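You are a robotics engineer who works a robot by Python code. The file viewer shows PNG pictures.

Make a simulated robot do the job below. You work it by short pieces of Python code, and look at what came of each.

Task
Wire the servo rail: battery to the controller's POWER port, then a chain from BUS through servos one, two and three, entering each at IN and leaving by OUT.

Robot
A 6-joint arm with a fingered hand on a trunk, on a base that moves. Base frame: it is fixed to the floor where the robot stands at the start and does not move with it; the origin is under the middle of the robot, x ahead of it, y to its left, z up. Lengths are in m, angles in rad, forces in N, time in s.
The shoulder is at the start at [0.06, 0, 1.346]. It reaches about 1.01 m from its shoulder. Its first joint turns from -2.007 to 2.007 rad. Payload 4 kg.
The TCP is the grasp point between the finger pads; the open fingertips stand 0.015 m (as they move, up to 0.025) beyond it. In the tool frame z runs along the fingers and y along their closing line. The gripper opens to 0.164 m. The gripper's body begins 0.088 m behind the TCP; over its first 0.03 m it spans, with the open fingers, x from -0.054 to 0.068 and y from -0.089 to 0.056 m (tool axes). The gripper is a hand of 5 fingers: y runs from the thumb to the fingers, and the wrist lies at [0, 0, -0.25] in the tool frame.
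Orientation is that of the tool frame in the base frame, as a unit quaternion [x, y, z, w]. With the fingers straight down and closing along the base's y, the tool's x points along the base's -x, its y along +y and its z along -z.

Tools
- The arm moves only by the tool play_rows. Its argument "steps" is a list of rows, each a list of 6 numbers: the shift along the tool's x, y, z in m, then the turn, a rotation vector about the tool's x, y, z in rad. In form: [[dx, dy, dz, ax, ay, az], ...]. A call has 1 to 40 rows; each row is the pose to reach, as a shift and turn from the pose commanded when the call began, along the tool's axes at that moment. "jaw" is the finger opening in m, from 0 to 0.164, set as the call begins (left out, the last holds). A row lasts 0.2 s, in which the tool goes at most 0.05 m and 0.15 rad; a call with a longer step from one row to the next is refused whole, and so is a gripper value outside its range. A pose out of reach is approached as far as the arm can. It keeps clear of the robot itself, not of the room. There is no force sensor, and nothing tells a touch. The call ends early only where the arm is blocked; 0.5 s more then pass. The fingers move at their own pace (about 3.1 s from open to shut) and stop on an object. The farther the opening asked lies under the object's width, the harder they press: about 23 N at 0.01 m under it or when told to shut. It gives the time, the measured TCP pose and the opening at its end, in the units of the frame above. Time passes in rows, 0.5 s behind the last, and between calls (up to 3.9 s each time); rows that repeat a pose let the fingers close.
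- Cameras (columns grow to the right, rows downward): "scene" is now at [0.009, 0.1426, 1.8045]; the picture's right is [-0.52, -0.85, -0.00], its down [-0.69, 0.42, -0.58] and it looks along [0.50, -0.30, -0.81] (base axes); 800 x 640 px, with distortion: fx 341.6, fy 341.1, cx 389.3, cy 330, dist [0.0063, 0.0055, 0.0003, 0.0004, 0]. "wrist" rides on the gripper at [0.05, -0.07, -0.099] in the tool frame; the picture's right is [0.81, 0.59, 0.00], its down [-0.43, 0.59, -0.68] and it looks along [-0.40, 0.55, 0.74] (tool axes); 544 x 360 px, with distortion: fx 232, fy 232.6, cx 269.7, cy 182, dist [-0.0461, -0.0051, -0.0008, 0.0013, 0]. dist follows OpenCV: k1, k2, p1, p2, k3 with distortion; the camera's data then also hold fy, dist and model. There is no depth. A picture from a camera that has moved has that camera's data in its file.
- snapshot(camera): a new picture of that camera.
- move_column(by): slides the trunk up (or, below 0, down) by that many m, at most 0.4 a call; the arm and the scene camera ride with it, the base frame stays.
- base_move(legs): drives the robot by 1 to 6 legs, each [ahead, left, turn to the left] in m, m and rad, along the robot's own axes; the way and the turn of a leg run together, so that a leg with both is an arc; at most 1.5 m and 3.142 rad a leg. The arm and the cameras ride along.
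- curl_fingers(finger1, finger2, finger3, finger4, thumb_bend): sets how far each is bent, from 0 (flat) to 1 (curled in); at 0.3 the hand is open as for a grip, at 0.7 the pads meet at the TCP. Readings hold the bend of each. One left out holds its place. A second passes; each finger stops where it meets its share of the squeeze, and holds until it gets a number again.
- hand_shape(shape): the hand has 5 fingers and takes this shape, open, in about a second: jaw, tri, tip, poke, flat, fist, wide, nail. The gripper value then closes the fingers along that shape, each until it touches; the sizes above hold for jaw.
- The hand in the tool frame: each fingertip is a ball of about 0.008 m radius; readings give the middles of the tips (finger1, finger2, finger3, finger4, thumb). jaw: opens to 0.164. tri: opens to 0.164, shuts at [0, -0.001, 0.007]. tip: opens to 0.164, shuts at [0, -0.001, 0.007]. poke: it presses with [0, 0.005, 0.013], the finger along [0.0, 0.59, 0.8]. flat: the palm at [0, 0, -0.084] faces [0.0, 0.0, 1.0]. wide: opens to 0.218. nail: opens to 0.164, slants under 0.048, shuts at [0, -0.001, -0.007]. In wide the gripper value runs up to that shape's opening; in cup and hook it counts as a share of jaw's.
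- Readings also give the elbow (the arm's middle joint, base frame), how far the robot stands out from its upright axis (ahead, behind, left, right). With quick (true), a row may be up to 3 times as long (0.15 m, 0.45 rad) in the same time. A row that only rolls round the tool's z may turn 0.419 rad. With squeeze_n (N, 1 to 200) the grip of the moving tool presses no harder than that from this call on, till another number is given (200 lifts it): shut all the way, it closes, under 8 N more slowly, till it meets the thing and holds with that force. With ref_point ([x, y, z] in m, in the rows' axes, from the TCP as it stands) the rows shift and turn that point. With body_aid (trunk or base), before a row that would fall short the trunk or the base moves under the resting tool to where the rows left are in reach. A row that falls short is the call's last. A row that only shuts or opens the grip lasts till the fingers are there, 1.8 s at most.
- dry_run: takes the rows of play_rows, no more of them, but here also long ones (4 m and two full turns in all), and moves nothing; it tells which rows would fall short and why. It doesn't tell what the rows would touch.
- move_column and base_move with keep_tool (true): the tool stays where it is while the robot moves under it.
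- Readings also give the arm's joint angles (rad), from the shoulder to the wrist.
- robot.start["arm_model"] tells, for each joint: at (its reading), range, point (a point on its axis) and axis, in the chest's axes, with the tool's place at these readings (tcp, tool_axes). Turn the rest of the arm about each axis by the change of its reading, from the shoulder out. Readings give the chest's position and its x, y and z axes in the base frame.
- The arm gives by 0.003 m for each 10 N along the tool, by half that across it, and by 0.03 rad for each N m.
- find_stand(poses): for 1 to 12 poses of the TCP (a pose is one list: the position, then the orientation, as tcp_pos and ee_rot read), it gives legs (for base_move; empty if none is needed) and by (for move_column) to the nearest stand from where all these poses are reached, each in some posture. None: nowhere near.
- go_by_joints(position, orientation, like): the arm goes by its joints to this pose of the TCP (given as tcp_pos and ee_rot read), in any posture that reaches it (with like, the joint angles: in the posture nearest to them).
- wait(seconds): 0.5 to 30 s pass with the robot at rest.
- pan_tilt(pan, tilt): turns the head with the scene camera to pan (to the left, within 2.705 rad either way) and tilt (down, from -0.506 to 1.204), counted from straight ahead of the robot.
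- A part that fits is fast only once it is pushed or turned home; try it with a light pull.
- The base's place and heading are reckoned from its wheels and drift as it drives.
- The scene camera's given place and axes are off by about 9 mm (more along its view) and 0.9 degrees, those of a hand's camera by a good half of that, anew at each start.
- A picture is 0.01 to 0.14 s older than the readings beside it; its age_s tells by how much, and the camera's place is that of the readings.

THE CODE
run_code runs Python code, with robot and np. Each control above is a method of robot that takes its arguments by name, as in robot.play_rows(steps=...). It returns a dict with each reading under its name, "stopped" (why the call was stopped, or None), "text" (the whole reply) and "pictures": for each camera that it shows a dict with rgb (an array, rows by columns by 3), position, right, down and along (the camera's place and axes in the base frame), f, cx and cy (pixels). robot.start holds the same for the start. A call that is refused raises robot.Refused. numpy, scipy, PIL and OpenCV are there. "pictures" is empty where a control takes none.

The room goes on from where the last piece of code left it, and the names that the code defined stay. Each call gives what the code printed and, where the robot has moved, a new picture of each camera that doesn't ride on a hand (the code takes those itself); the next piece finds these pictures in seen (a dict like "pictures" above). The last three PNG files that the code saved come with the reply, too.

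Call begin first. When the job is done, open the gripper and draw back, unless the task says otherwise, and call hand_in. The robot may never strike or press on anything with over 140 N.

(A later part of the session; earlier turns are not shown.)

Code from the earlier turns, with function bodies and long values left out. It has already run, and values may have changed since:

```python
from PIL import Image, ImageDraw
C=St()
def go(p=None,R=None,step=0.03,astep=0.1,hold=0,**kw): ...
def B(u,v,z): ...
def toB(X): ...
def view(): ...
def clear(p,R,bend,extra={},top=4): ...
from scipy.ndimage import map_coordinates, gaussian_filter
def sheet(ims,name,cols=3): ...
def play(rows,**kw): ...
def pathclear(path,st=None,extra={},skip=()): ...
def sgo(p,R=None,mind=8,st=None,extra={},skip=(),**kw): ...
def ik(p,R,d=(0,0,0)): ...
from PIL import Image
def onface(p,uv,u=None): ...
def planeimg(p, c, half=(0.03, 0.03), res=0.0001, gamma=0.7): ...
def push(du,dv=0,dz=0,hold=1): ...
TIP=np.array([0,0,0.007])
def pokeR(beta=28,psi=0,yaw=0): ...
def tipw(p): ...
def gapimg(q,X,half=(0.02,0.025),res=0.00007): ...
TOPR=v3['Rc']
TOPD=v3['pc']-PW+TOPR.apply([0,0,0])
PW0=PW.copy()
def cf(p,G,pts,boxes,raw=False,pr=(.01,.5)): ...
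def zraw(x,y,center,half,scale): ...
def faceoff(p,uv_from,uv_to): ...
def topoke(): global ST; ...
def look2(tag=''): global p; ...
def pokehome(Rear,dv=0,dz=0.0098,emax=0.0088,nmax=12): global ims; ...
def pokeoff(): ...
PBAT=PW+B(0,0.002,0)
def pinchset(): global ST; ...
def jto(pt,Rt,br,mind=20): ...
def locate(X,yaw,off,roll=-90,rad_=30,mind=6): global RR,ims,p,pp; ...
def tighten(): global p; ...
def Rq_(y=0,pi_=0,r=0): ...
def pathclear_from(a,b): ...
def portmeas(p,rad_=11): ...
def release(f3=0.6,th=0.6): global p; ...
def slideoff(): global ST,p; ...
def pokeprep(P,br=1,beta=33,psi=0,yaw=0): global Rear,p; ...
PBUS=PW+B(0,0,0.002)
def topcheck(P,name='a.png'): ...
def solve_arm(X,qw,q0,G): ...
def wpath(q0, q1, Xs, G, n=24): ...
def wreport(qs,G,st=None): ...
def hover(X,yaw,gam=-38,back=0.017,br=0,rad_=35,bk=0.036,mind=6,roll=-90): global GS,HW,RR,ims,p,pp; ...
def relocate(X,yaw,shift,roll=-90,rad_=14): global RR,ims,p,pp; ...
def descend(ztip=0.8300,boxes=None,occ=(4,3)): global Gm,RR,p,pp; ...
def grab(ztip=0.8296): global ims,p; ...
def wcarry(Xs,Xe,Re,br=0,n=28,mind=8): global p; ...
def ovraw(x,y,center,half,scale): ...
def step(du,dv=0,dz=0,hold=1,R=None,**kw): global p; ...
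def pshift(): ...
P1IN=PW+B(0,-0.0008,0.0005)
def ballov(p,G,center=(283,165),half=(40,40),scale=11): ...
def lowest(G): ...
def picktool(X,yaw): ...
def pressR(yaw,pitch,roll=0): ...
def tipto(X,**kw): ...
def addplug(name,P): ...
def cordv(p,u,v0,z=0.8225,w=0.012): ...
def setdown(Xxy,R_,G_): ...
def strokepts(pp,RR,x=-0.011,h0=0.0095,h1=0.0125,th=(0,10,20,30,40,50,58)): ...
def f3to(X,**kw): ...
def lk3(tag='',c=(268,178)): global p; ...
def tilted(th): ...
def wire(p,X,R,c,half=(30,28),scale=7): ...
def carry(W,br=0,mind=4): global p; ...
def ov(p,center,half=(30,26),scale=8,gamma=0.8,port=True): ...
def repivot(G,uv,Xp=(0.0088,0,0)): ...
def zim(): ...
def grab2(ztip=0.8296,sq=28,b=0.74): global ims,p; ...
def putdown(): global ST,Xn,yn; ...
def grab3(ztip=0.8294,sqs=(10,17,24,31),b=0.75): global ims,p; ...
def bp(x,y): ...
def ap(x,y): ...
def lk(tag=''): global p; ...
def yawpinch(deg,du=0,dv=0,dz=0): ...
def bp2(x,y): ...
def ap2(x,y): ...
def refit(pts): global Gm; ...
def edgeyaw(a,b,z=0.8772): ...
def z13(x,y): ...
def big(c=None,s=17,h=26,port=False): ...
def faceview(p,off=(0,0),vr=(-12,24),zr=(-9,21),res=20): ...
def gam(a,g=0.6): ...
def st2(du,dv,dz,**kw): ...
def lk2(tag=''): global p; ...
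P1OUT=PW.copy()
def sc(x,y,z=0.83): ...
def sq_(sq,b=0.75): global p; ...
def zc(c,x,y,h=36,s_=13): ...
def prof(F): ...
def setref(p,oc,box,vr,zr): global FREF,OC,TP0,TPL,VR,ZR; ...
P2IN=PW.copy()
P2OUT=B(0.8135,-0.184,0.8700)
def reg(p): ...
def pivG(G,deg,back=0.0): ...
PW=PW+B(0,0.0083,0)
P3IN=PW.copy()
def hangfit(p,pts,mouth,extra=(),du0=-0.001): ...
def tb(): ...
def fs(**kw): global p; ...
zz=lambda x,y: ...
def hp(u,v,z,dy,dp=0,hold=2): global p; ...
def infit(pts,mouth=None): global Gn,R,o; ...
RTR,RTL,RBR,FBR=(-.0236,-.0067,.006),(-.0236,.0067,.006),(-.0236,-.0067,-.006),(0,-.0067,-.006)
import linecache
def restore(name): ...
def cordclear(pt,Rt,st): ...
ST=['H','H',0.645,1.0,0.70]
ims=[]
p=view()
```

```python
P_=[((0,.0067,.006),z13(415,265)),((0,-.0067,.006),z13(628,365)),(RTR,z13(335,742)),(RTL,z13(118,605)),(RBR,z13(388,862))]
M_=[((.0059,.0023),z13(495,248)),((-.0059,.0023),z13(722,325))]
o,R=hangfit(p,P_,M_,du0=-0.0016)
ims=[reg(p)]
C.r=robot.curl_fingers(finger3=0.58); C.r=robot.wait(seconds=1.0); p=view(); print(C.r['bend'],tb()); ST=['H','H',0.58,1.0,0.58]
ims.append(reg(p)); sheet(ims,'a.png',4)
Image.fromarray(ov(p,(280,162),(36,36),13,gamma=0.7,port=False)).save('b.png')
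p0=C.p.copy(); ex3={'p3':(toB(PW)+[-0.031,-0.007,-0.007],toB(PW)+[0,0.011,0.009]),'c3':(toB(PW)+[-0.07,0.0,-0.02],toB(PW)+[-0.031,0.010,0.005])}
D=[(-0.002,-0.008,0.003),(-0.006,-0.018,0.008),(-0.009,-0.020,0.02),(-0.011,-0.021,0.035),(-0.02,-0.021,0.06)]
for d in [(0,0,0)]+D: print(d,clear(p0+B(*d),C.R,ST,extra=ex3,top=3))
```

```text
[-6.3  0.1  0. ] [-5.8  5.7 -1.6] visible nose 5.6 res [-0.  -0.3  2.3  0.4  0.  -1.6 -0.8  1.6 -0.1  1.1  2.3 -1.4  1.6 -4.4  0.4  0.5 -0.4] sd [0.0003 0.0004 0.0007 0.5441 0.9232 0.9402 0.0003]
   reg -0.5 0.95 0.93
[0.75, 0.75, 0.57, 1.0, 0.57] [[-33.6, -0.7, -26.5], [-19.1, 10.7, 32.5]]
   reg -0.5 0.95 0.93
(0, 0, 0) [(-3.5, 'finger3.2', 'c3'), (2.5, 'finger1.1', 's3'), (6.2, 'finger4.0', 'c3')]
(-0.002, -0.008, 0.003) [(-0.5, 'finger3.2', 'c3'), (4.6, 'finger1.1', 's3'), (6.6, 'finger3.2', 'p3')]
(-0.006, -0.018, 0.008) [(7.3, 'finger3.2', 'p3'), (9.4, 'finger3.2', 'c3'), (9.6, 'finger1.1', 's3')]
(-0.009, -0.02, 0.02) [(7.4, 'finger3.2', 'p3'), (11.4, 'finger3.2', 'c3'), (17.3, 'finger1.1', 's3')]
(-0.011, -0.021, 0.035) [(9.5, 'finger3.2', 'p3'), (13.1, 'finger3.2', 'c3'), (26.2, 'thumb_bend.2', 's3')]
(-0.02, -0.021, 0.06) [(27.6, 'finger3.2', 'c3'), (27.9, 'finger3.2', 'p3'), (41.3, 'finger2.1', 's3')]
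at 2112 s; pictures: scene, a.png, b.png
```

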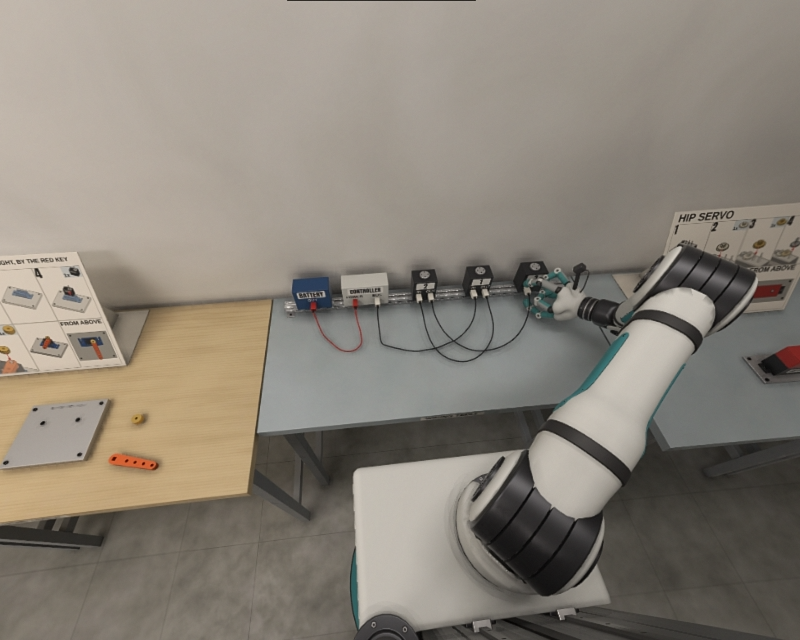

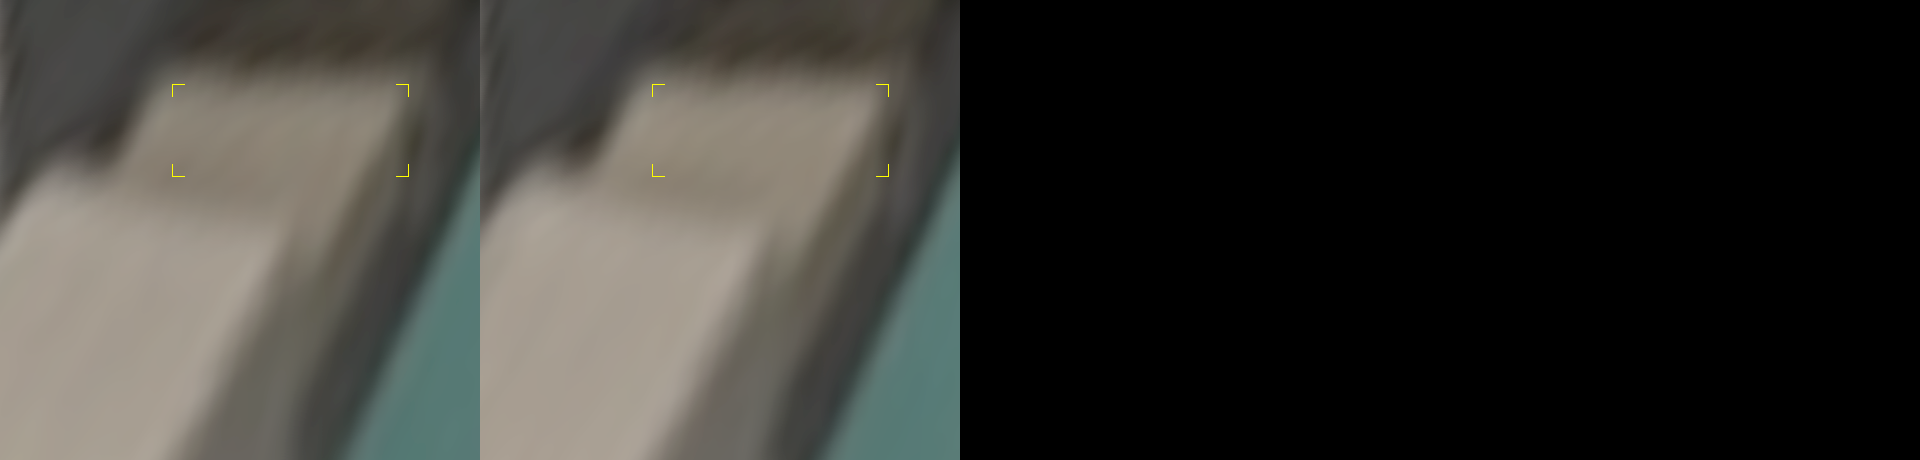

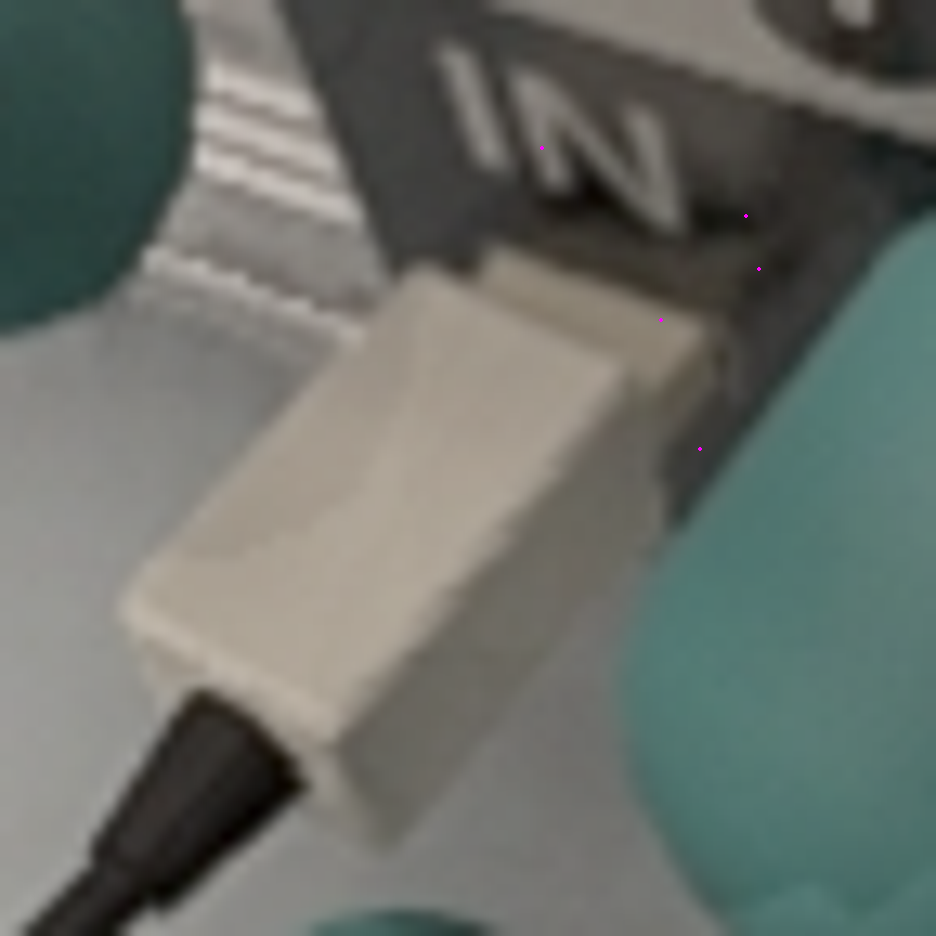

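```python
D=[(-0.003,-0.008,0.000),(-0.006,-0.019,0.004),(-0.009,-0.021,0.02),(-0.011,-0.022,0.035),(-0.02,-0.022,0.06)]
for d in D: go(p0+B(*d),step=0.006)
sgo(C.p+B(-0.04,0,0.05)); p=view(); Image.fromarray(p['rgb']).resize((1088,720),Image.LANCZOS).save('w.png')
play([(C.p,C.R)],squeeze_n=200)
X0=PW+B(-0.005,0,0)
for ps,yw in ((0,0),):
    Rt=pokeR(33,ps,yw); pt=X0+B(-0.032,0,0.010)-Rt.apply(TIP); print([np.round(q,2) for q in ik(pt,Rt)],[np.round(q,2) for q in ik(pt+B(-0.03,0,0.08),Rt)])
print([np.round(q,2) for q in ik(PW+TOPD,TOPR)])
```

```text
[array([ 0.71,  0.81,  0.  ,  1.95,  2.19,  0.74, -2.77]), array([ 0.71,  0.81,  0.  ,  1.95, -0.95, -0.74,  0.37])] [array([ 0.76,  0.57,  0.  ,  2.09,  2.04,  0.7 , -2.63]), array([ 0.76,  0.57,  0.  ,  2.09, -1.1 , -0.7 ,  0.51])]
[array([0.66, 0.77, 0.  , 1.47, 0.72, 0.43, 0.1 ]), array([ 0.66,  0.77,  0.  ,  1.47, -2.42, -0.43, -3.04])]
at 2118 s; pictures: scene, w.png
```

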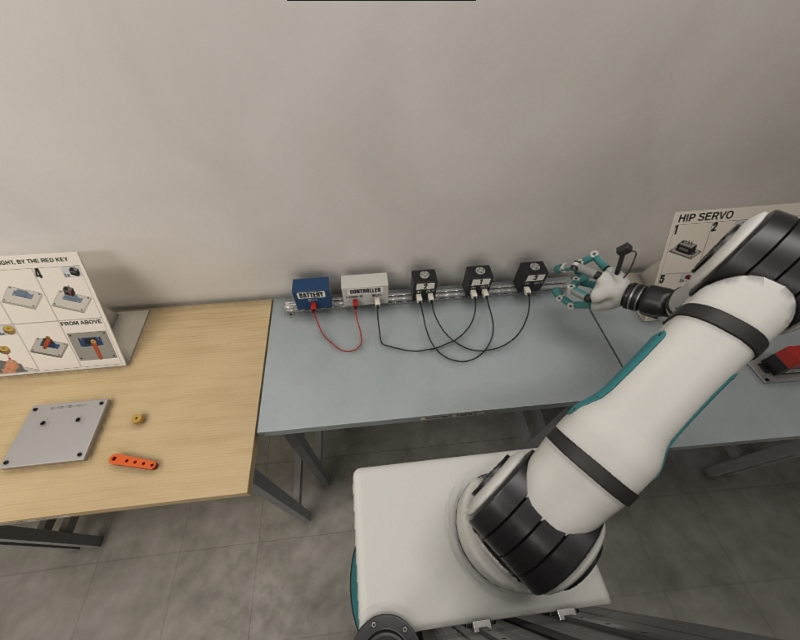

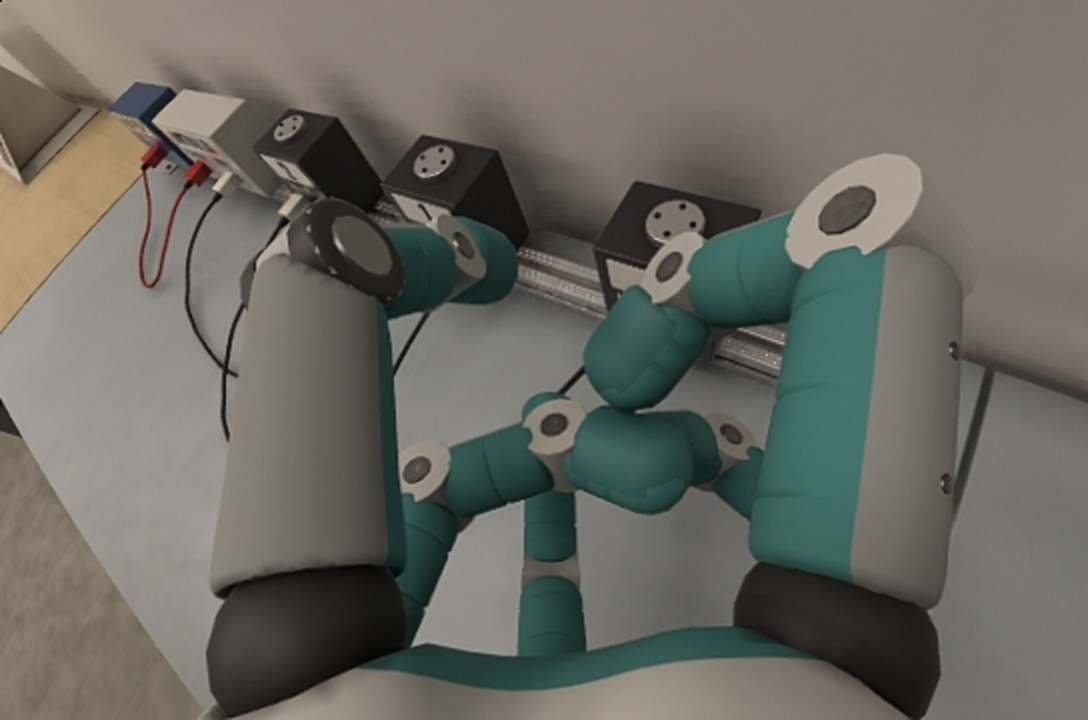

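```python
pokeprep(PW)
```

```text
[(24.0, 'thumb_bend.2', 's3'), (29.4, 'finger3.1', 's3'), (30.4, 'finger2.1', 's3'), (36.5, 'cam', 'bench')]
rows 40 clearance (44.3, 'thumb_bend.2', 'bench')
[0.757, 0.572, 0.0, 2.087, -1.114, -0.696, 0.525]
fit [-5.3  3.3  1.8] centre px [282. 131.]
at 2137 s; pictures: scene, a.png
```

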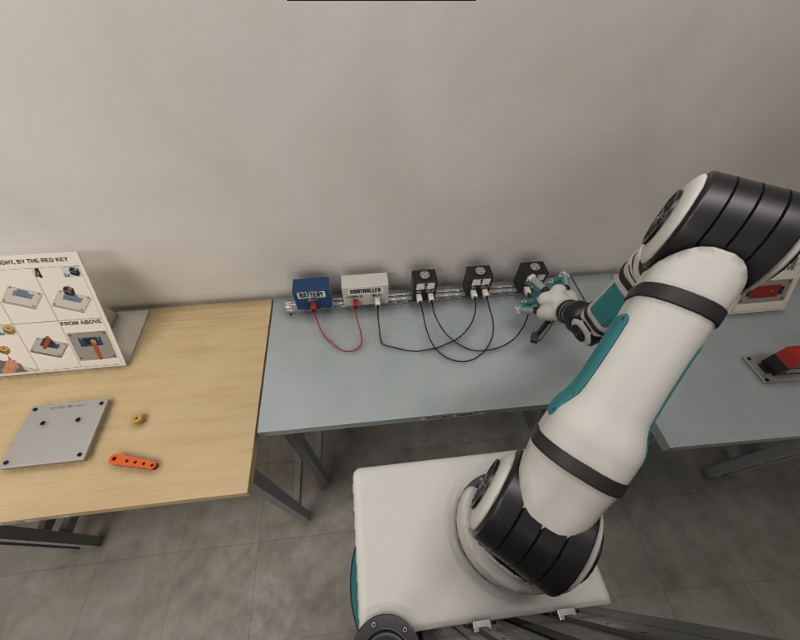

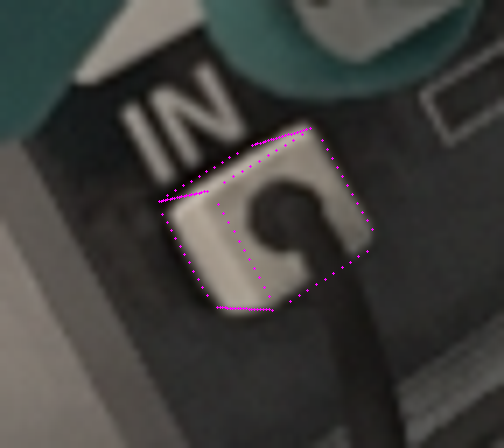

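```python
Rear=onface(p,zraw(283,220,(282,131),(36,32),7),toB(PW)[0]-0.029); print((toB(Rear-PW)*1e3).round(1))
ims=[]; e=(p['pt']+p['pm'])/2-C.p; e=e*0.7
go(Rear+B(-0.0125,-0.0008,0.0085)-C.R.apply(TIP)-e,step=0.008,hold=1); look2('at')
push(3); push(2); push(1.5)
sheet(ims,'a.png',4)
Image.fromarray(zz(p,center=(275,152),half=(36,36),scale=10)).rotate(180).save('b.png')
```

```text
[-29.    4.6   2.2]
at err [-0.2 -1.3  0.5] tip [-40.5   3.8  11.3]
(3, 0, 0) err [-1.6 -0.7  0.3] tip [-38.7   3.4  10.8]
(2, 0, 0) err [-2.3 -1.6  0.4] tip [-37.8   2.5  11. ]
(1.5, 0, 0) err [-3.6 -1.4  0.5] tip [-37.6   2.7  11.1]
at 2141 s; pictures: scene, a.png, b.png
```

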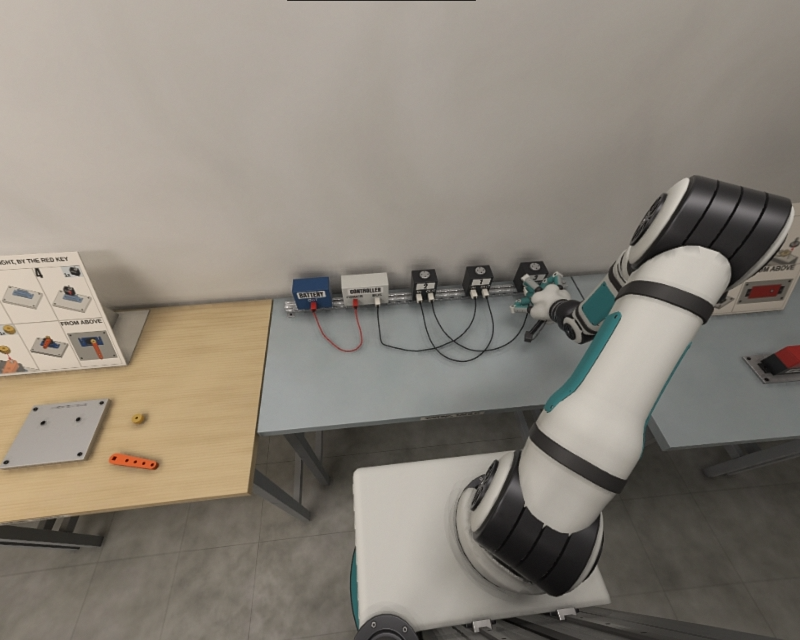

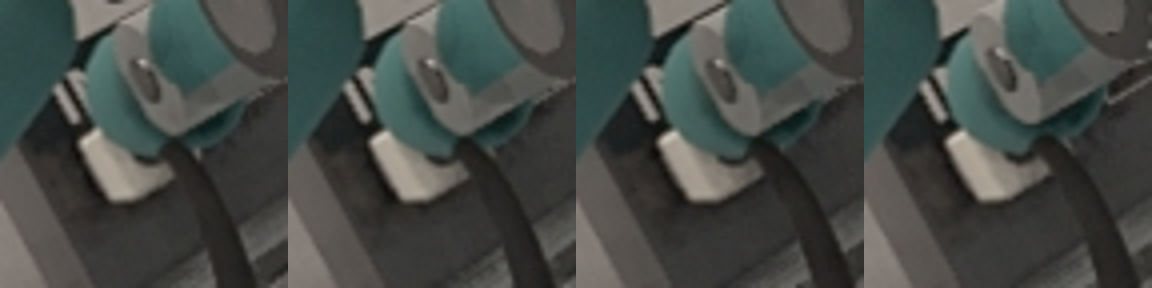

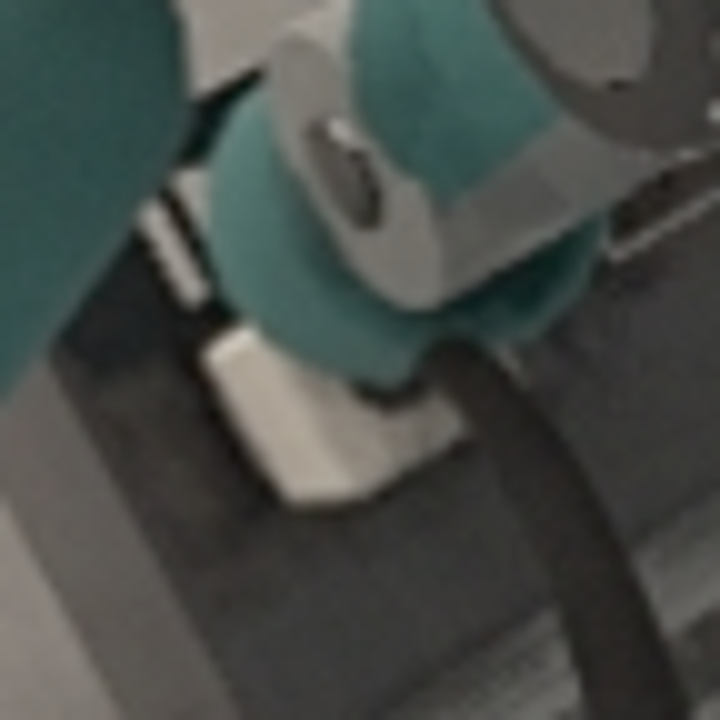

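```python
ims=[]
push(0.3,-0.6,-1.3); push(0.5,-0.4,-1.2); push(1.5,0,-0.3); push(1.5)
sheet(ims,'a.png',4)
```

```text
(0.3, -0.6, -1.3) err [-3.5 -1.3  1. ] tip [-37.8   3.1   9.9]
(0.5, -0.4, -1.2) err [-3.5 -1.3  1. ] tip [-36.7   3.3  10.8]
(1.5, 0, -0.3) err [-4.5 -1.4  1.5] tip [-36.3   2.7  10.5]
(1.5, 0, 0) err [-6.  -1.2  0.3] tip [-36.    3.3   7.2]
at 2143 s; pictures: scene, a.png
```

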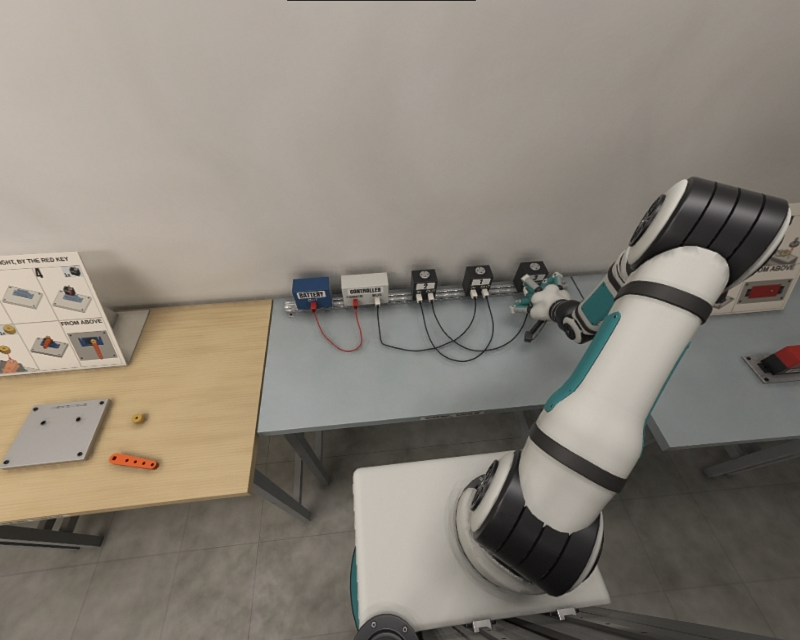

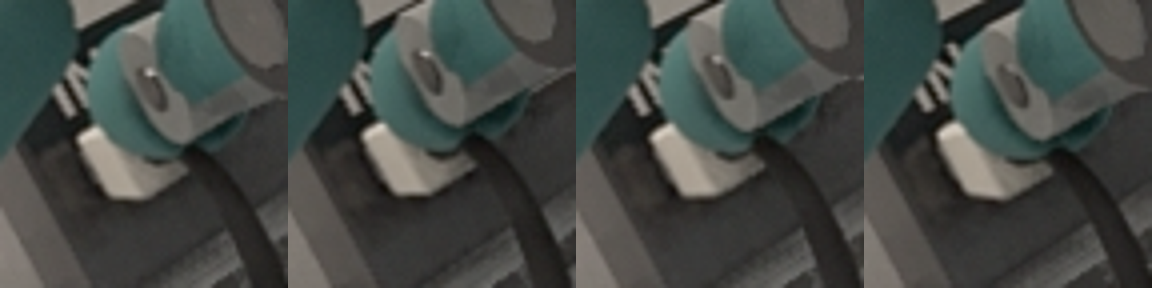

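```python
ims=[]
for k in range(7):
    push(1.5,-0.15,0.1)
    e=toB((p['pt']+p['pm'])/2-C.p); t=toB(tipw(p)-PW)*1e3
    if e[0]<-0.0088 or abs(t[1]-2.5)>4 or t[2]>14.5 or t[2]<4: break
sheet(ims,'a.png',4)
```

```text
(1.5, -0.15, 0.1) err [-5.2 -2.1  0.8] tip [-35.    2.4  10.8]
(1.5, -0.15, 0.1) err [-5.8 -2.   1.3] tip [-33.    1.7  10.8]
(1.5, -0.15, 0.1) err [-5.6 -2.5  0.4] tip [-31.9   1.6   9.9]
(1.5, -0.15, 0.1) err [-6.8 -2.6  0.7] tip [-31.4   1.3   9.8]
(1.5, -0.15, 0.1) err [-8.8 -3.4  0.9] tip [-32.9  -0.7  10.5]
(1.5, -0.15, 0.1) err [-9.7 -3.   2. ] tip [-30.9   0.3  10.1]
at 2147 s; pictures: scene, a.png
```

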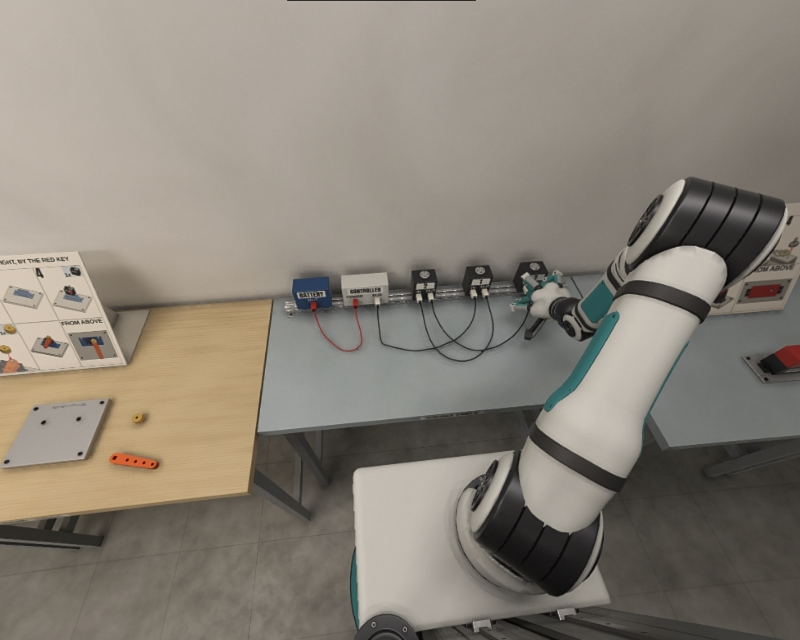

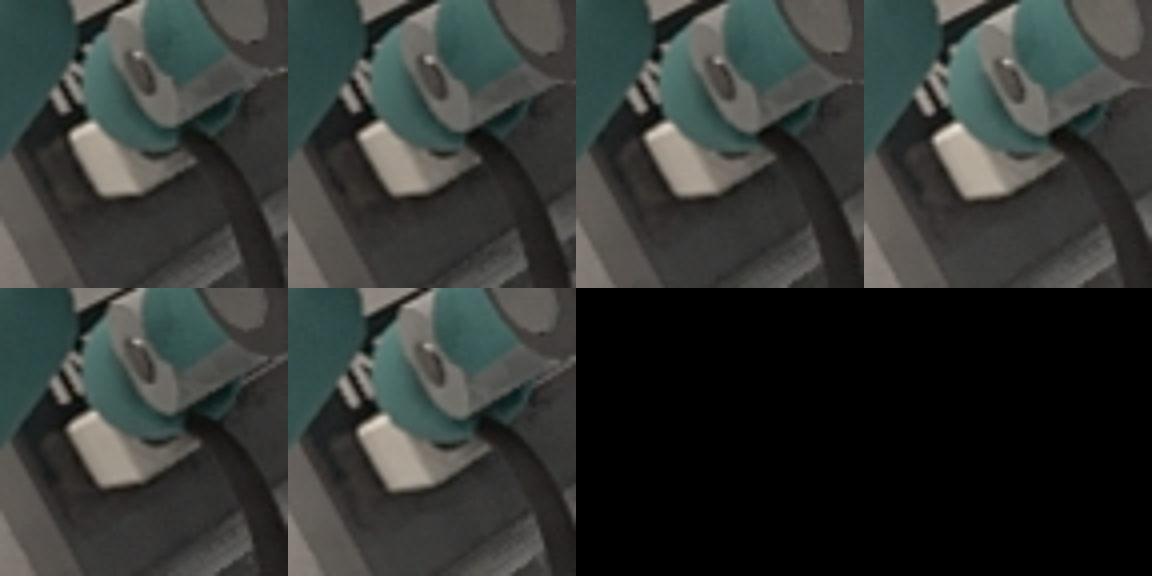

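```python
pokeoff(); addplug('3in',P3IN)
jto(P3IN+TOPD+B(-0.004,0,0),TOPR,0)
sgo(P3IN+TOPD,TOPR,hold=2); v3=view()
sheet([gapimg(v3,P3IN,res=0.00007)],'a.png',1)
Image.fromarray(v3['rgb']).resize((1088,720),Image.LANCZOS).save('w.png')
print(toB(TOPD),toB(v3['position']-P3IN))
```

```text
rows 34 clearance (21.8, 'finger1.0', 'wall')
[0.668, 0.759, 0.0, 1.494, 0.737, 0.424, 0.079]
[ 0.0228 -0.0939  0.0953] [-0.0071  0.0013  0.1893]
at 2159 s; pictures: scene, a.png, w.png
```

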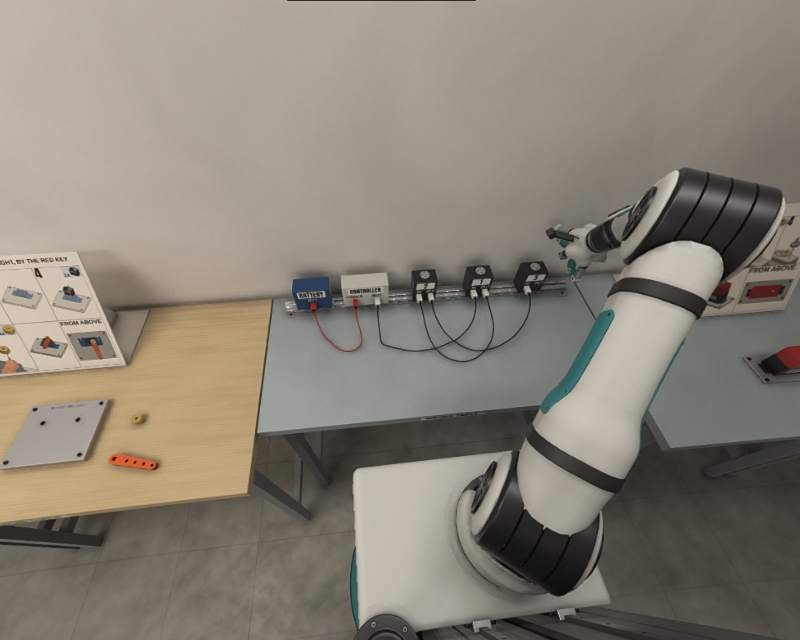

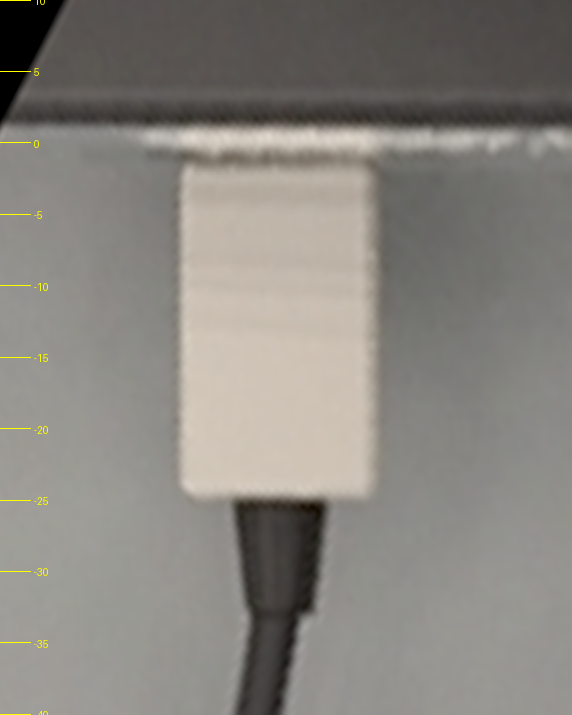

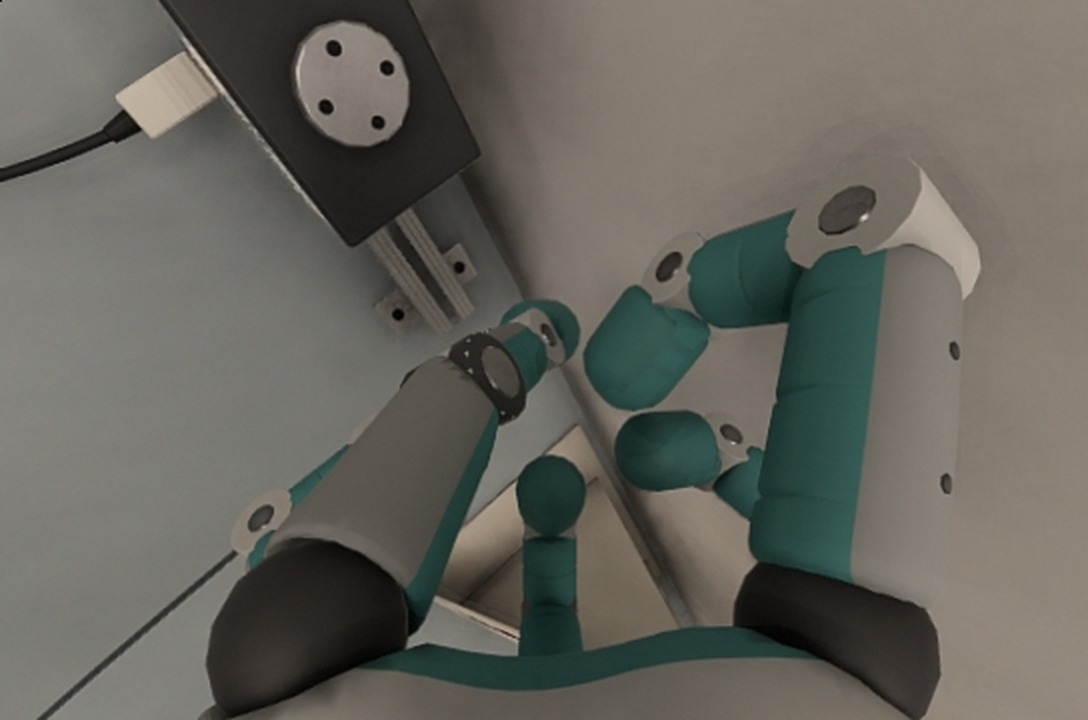

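```python
V={'3in':(v3,P3IN)}
for nm,P in (('1out',P1OUT),('1in',P1IN),('2out',P2OUT),('2in',P2IN),('bus',PBUS),('pow',PW0),('bat',PBAT)):
    print(nm,np.round(ik(P+TOPD,TOPR)[0],2),pathclear([(P+TOPD,TOPR)]))
    sgo(P+TOPD,TOPR,hold=2); V[nm]=(view(),P)
def lab(im,t):
    im=Image.fromarray(im); ImageDraw.Draw(im).text((70,470),t,fill=(255,255,0)); return np.array(im)
sheet([lab(gapimg(v,P,res=0.0001),nm) for nm,(v,P) in V.items()],'a.png',4)
```

```text
1out [0.48 0.62 0.   1.75 0.81 0.25 0.14] (17.9, 'finger1.0', 'wall')
1in [0.42 0.59 0.   1.8  0.79 0.21 0.19] (16.8, 'finger1.0', 'wall')
2out [0.19 0.51 0.   1.94 0.17 0.07 1.  ] (16.9, 'finger1.0', 'wall')
2in [ 0.12  0.5   0.    1.95 -0.38  0.07  1.6 ] (17.9, 'finger1.0', 'wall')
bus [-0.13  0.5   0.    1.95 -1.07  0.19  2.49] (15.1, 'finger1.0', 'wall')
pow [-0.25  0.53  0.    1.9  -1.08  0.27  2.6 ] (15.1, 'finger1.0', 'wall')
bat [-0.46  0.62  0.    1.74 -0.97  0.43  2.65] (14.7, 'finger1.0', 'wall')
at 2169 s; pictures: scene, a.png
```

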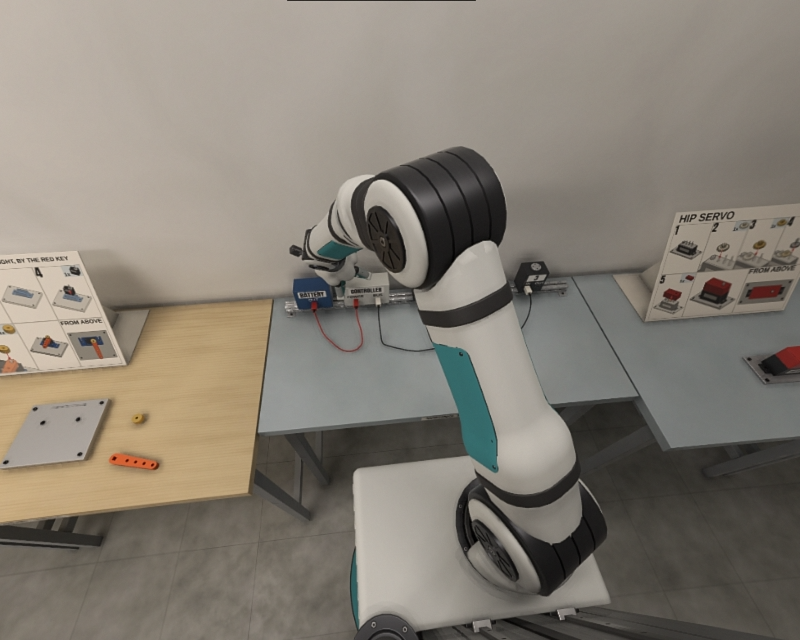

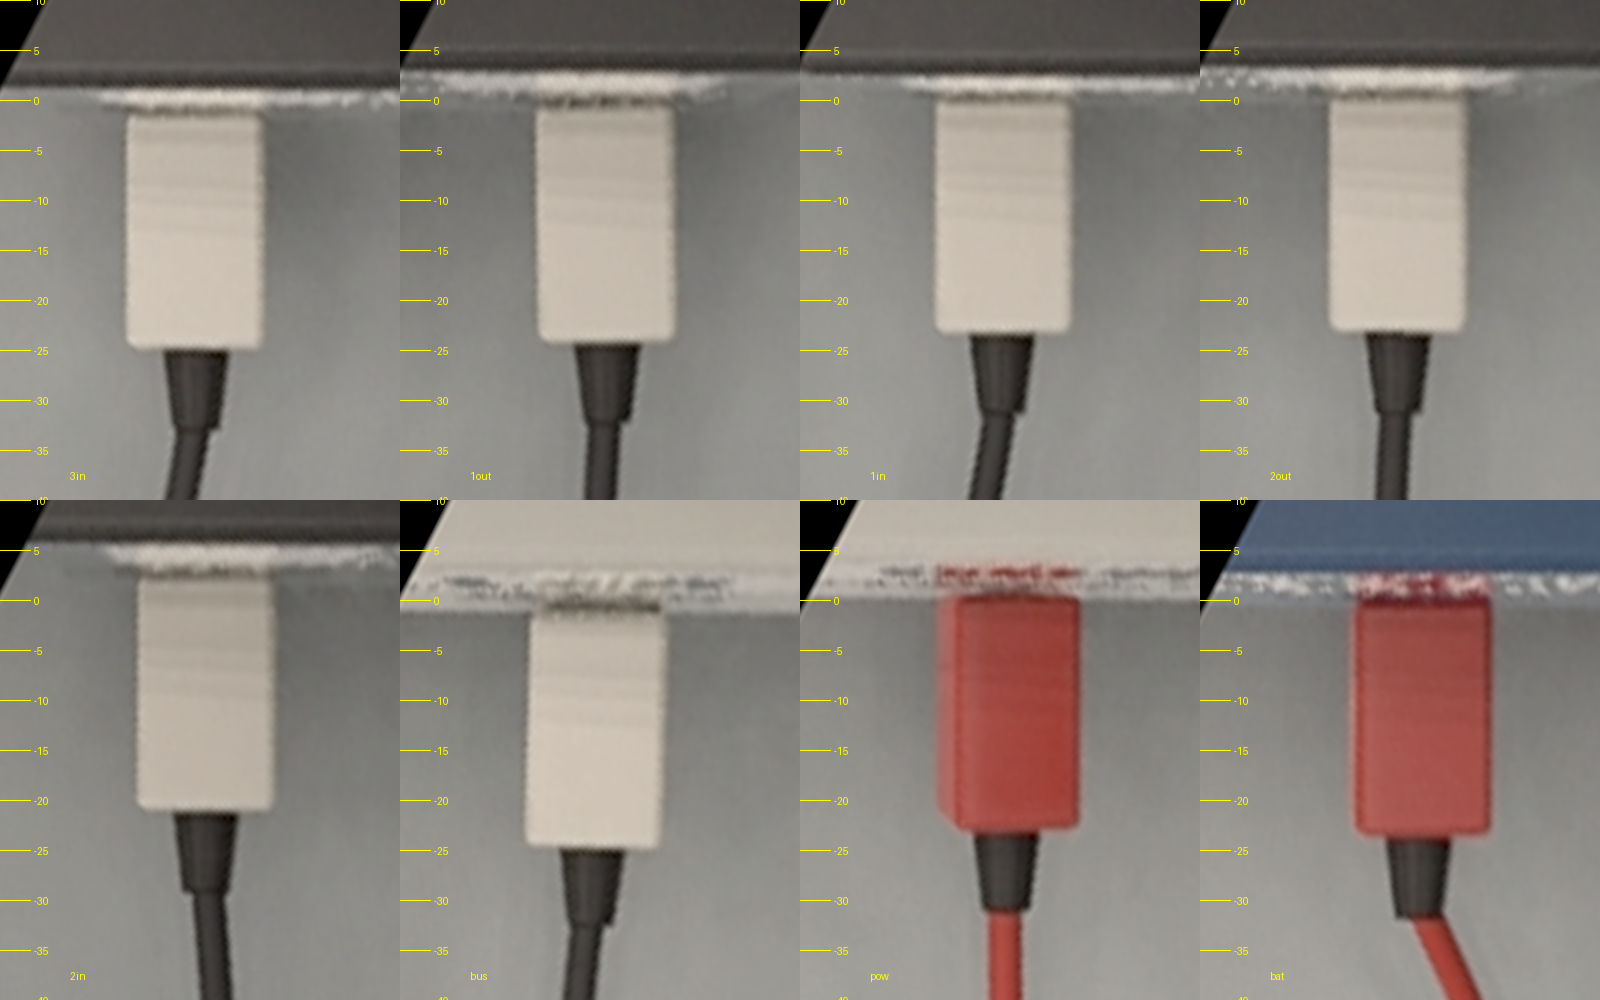

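```python
import matplotlib
def gapmeas(v,P,res=0.00005):
    im=planeimg(v,P+B(-0.015,0,0.0065),(0.02,0.025),res).astype(float); h,w,_=im.shape
    g=im.mean(2) if im[h//2,w//2,0]-im[h//2,w//2,1]<40 else im[...,0]
    row=g[int(h*0.52)]; c=w//2
    out=[]
    # columns: centre of the body from its side edges
    d=np.gradient(gaussian_filter(g[int(h*0.4):int(h*0.6)].mean(0) if g is not im[...,0] else (im[...,0]-im[...,1])[int(h*0.4):int(h*0.6)].mean(0),4))
    l=c-220+d[c-220:c].argmax(); r=c+d[c:c+220].argmin(); cm=(l+r)//2
    U=lambda y:(0.025-y*res-0.015)*1e3
    for a,b in ((cm-90,cm-20),(cm+20,cm+90)):
        pr=gaussian_filter(g[:,a:b].mean(1),1); y0,y1=int((0.010-0.0045)/res),int((0.010+0.0025)/res)
        yl=y0+np.argmin((pr-gaussian_filter(pr,25))[y0:y1])
        out.append((yl,pr[yl]/pr[yl+40]))
    pr=gaussian_filter(g[:,cm-45:cm+45].mean(1),2); y0=int((0.010+0.019)/res); yr=y0+np.argmin(np.gradient(pr)[y0:y0+160])
    return [round((yr-y)*res*1e3,2) for y,_ in out],[round(k,2) for _,k in out],round((r-l)*res*1e3,1)
for nm,(v,P) in V.items(): print(nm,gapmeas(v,P),(toB(v['position']-P)*1e3).round(1))
sheet([lab(gapimg(v,P,res=0.00005)[60:330,200:600],nm) for nm,(v,P) in V.items()],'a.png',4)
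```

```text
Traceback (most recent call last):
  File "code515", line 1, in <module>
    import matplotlib
ModuleNotFoundError: No module named 'matplotlib'
at 2169 s; pictures: none, as the robot has not moved
```

```python
def gapmeas(v,P,res=0.00005):
    im=planeimg(v,P+B(-0.015,0,0.0065),(0.02,0.025),res).astype(float); h,w,_=im.shape
    red=im[h//2,w//2,0]-im[h//2,w//2,1]>40
    g=im[...,0] if red else im.mean(2); c=w//2; out=[]
    side=(im[...,0]-im[...,1]) if red else g
    d=np.gradient(gaussian_filter(side[int(h*0.4):int(h*0.6)].mean(0),4))
    l=c-220+d[c-220:c].argmax(); r=c+d[c:c+220].argmin(); cm=(l+r)//2
    for a,b in ((cm-90,cm-20),(cm+20,cm+90)):
        pr=gaussian_filter(g[:,a:b].mean(1),1); y0,y1=int((0.010-0.0035)/res),int((0.010+0.0025)/res)
        yl=y0+np.argmin((pr-gaussian_filter(pr,25))[y0:y1]); out.append((yl,pr[yl]/pr[yl+40]))
    pr=gaussian_filter(g[:,cm-45:cm+45].mean(1),2); y0=int((0.010+0.019)/res); yr=y0+np.argmin(np.gradient(pr)[y0:y0+160])
    return [round(float(yr-y)*res*1e3,2) for y,_ in out],[round(float(k),2) for _,k in out],round(float(r-l)*res*1e3,1)
for nm,(v,P) in V.items(): print(nm,gapmeas(v,P),(toB(v['position']-P)*1e3).round(1))
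sheet([gapimg(v,P,res=0.00005)[60:330,200:600] for nm,(v,P) in V.items()],'a.png',4)
```

```text
3in ([26.6, 26.65], [0.32, 0.3], 13.6) [ -7.1   1.3 189.3]
1out ([27.7, 27.7], [0.27, 0.27], 13.7) [ -8.2   2.4 190.5]
1in ([26.45, 26.4], [0.31, 0.31], 13.4) [ -5.4   1.9 189.6]
2out ([23.75, 23.75], [0.67, 0.68], 13.6) [ -6.7   2.4 190.2]
2in ([23.7, 23.85], [0.66, 0.69], 13.6) [ -6.2   0.4 189.6]
bus ([24.2, 24.1], [0.53, 0.56], 13.5) [ -8.6   1.5 190.8]
pow ([23.5, 23.5], [0.75, 0.8], 14.2) [ -6.2  -0.6 190.3]
bat ([23.7, 23.65], [0.65, 0.72], 13.7) [ -6.6  -0.3 189.8]
at 2169 s; pictures: a.png
```

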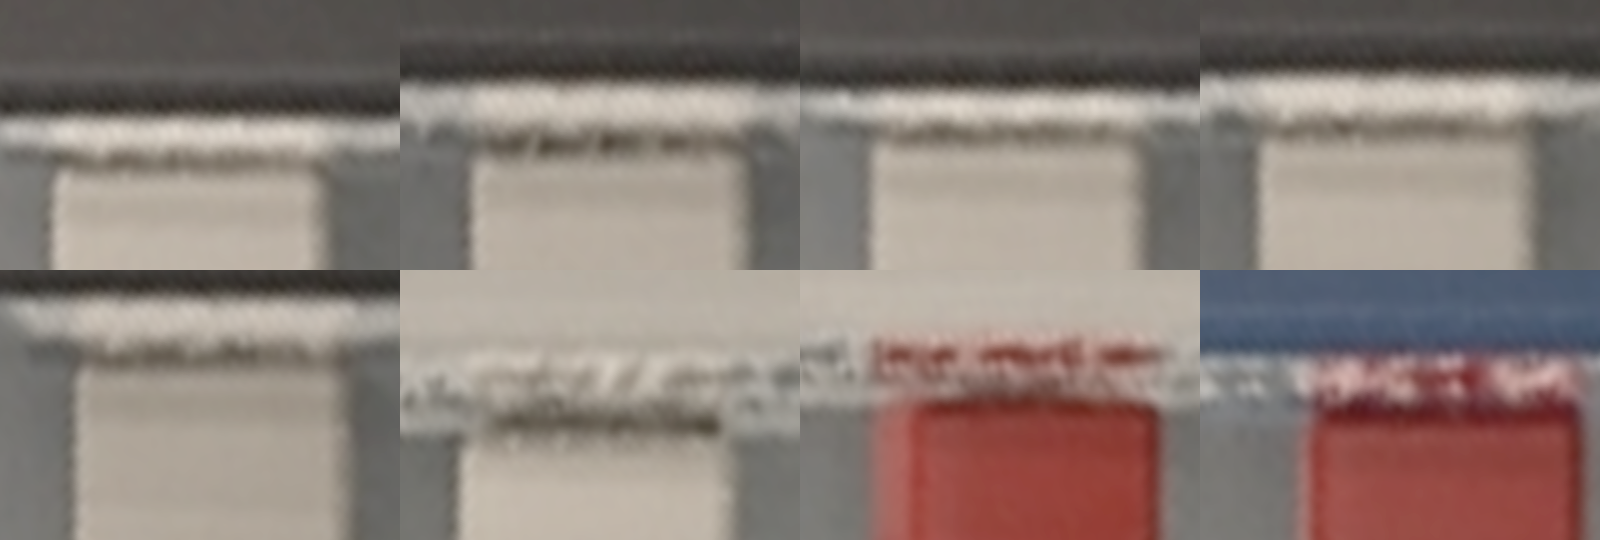

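```python
sgo(C.p+B(-0.04,0,0.02)); sgo(C.p+B(-0.04,0,0.03))
for P in (PBUS,P1OUT):
    Rt=pokeR(33,0,0); pt=P+B(-0.037,0,0.010)-Rt.apply(TIP); print([np.round(q,2) for q in ik(pt,Rt)],[np.round(q,2) for q in ik(pt+B(-0.03,0,0.08),Rt)])
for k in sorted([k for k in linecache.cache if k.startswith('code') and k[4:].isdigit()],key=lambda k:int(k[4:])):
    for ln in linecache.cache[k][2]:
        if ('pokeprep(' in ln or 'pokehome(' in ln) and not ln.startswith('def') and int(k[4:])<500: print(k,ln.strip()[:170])
print(C.r['joint angles'])
```

```text
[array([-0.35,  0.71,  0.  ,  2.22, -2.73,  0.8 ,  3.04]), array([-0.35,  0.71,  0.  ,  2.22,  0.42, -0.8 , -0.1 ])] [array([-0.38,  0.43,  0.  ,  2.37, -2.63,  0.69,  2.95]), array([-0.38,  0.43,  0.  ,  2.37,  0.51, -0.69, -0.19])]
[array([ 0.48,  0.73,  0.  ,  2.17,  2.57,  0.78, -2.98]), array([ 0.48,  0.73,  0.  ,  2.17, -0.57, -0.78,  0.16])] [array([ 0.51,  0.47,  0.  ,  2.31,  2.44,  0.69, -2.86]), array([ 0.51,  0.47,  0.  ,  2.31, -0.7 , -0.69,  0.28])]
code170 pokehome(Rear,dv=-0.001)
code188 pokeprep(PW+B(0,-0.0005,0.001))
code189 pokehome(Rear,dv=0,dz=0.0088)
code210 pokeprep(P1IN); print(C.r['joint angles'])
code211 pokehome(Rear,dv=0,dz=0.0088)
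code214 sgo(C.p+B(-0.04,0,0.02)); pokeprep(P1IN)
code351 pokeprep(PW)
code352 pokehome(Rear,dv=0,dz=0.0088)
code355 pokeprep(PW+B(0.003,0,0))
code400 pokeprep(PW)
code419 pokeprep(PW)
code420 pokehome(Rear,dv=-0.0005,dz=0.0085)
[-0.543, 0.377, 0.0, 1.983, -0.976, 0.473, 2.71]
at 2171 s; pictures: scene
```

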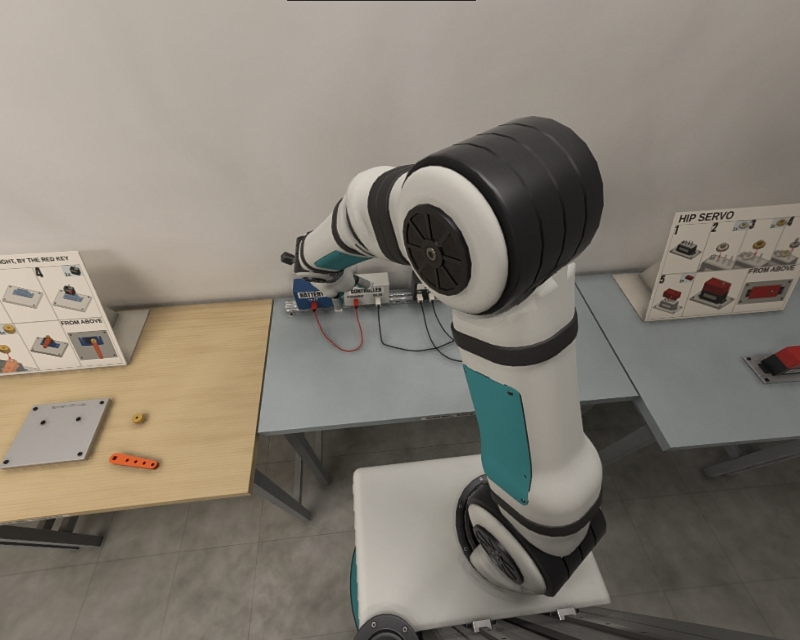

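```python
PW=PBUS.copy(); pokeprep(PW+B(0.004,0,0))
Image.fromarray(p['rgb']).resize((1088,720),Image.LANCZOS).save('w.png')
```

```text
[(-5.0, 'thumb_bend.2', 'p_bus'), (18.7, 'thumb_bend.2', 'ctl'), (21.7, 'finger1.1', 'p_pow'), (24.4, 'finger2.1', 'ctl')]
rows 48 clearance (65.2, 'thumb_bend.2', 'ctl')
[-0.379, 0.429, 0.0, 2.36, 0.518, -0.672, -0.202]
fit [-5.1  1.  -2.6] centre px [276. 131.]
at 2183 s; pictures: scene, a.png, w.png
```

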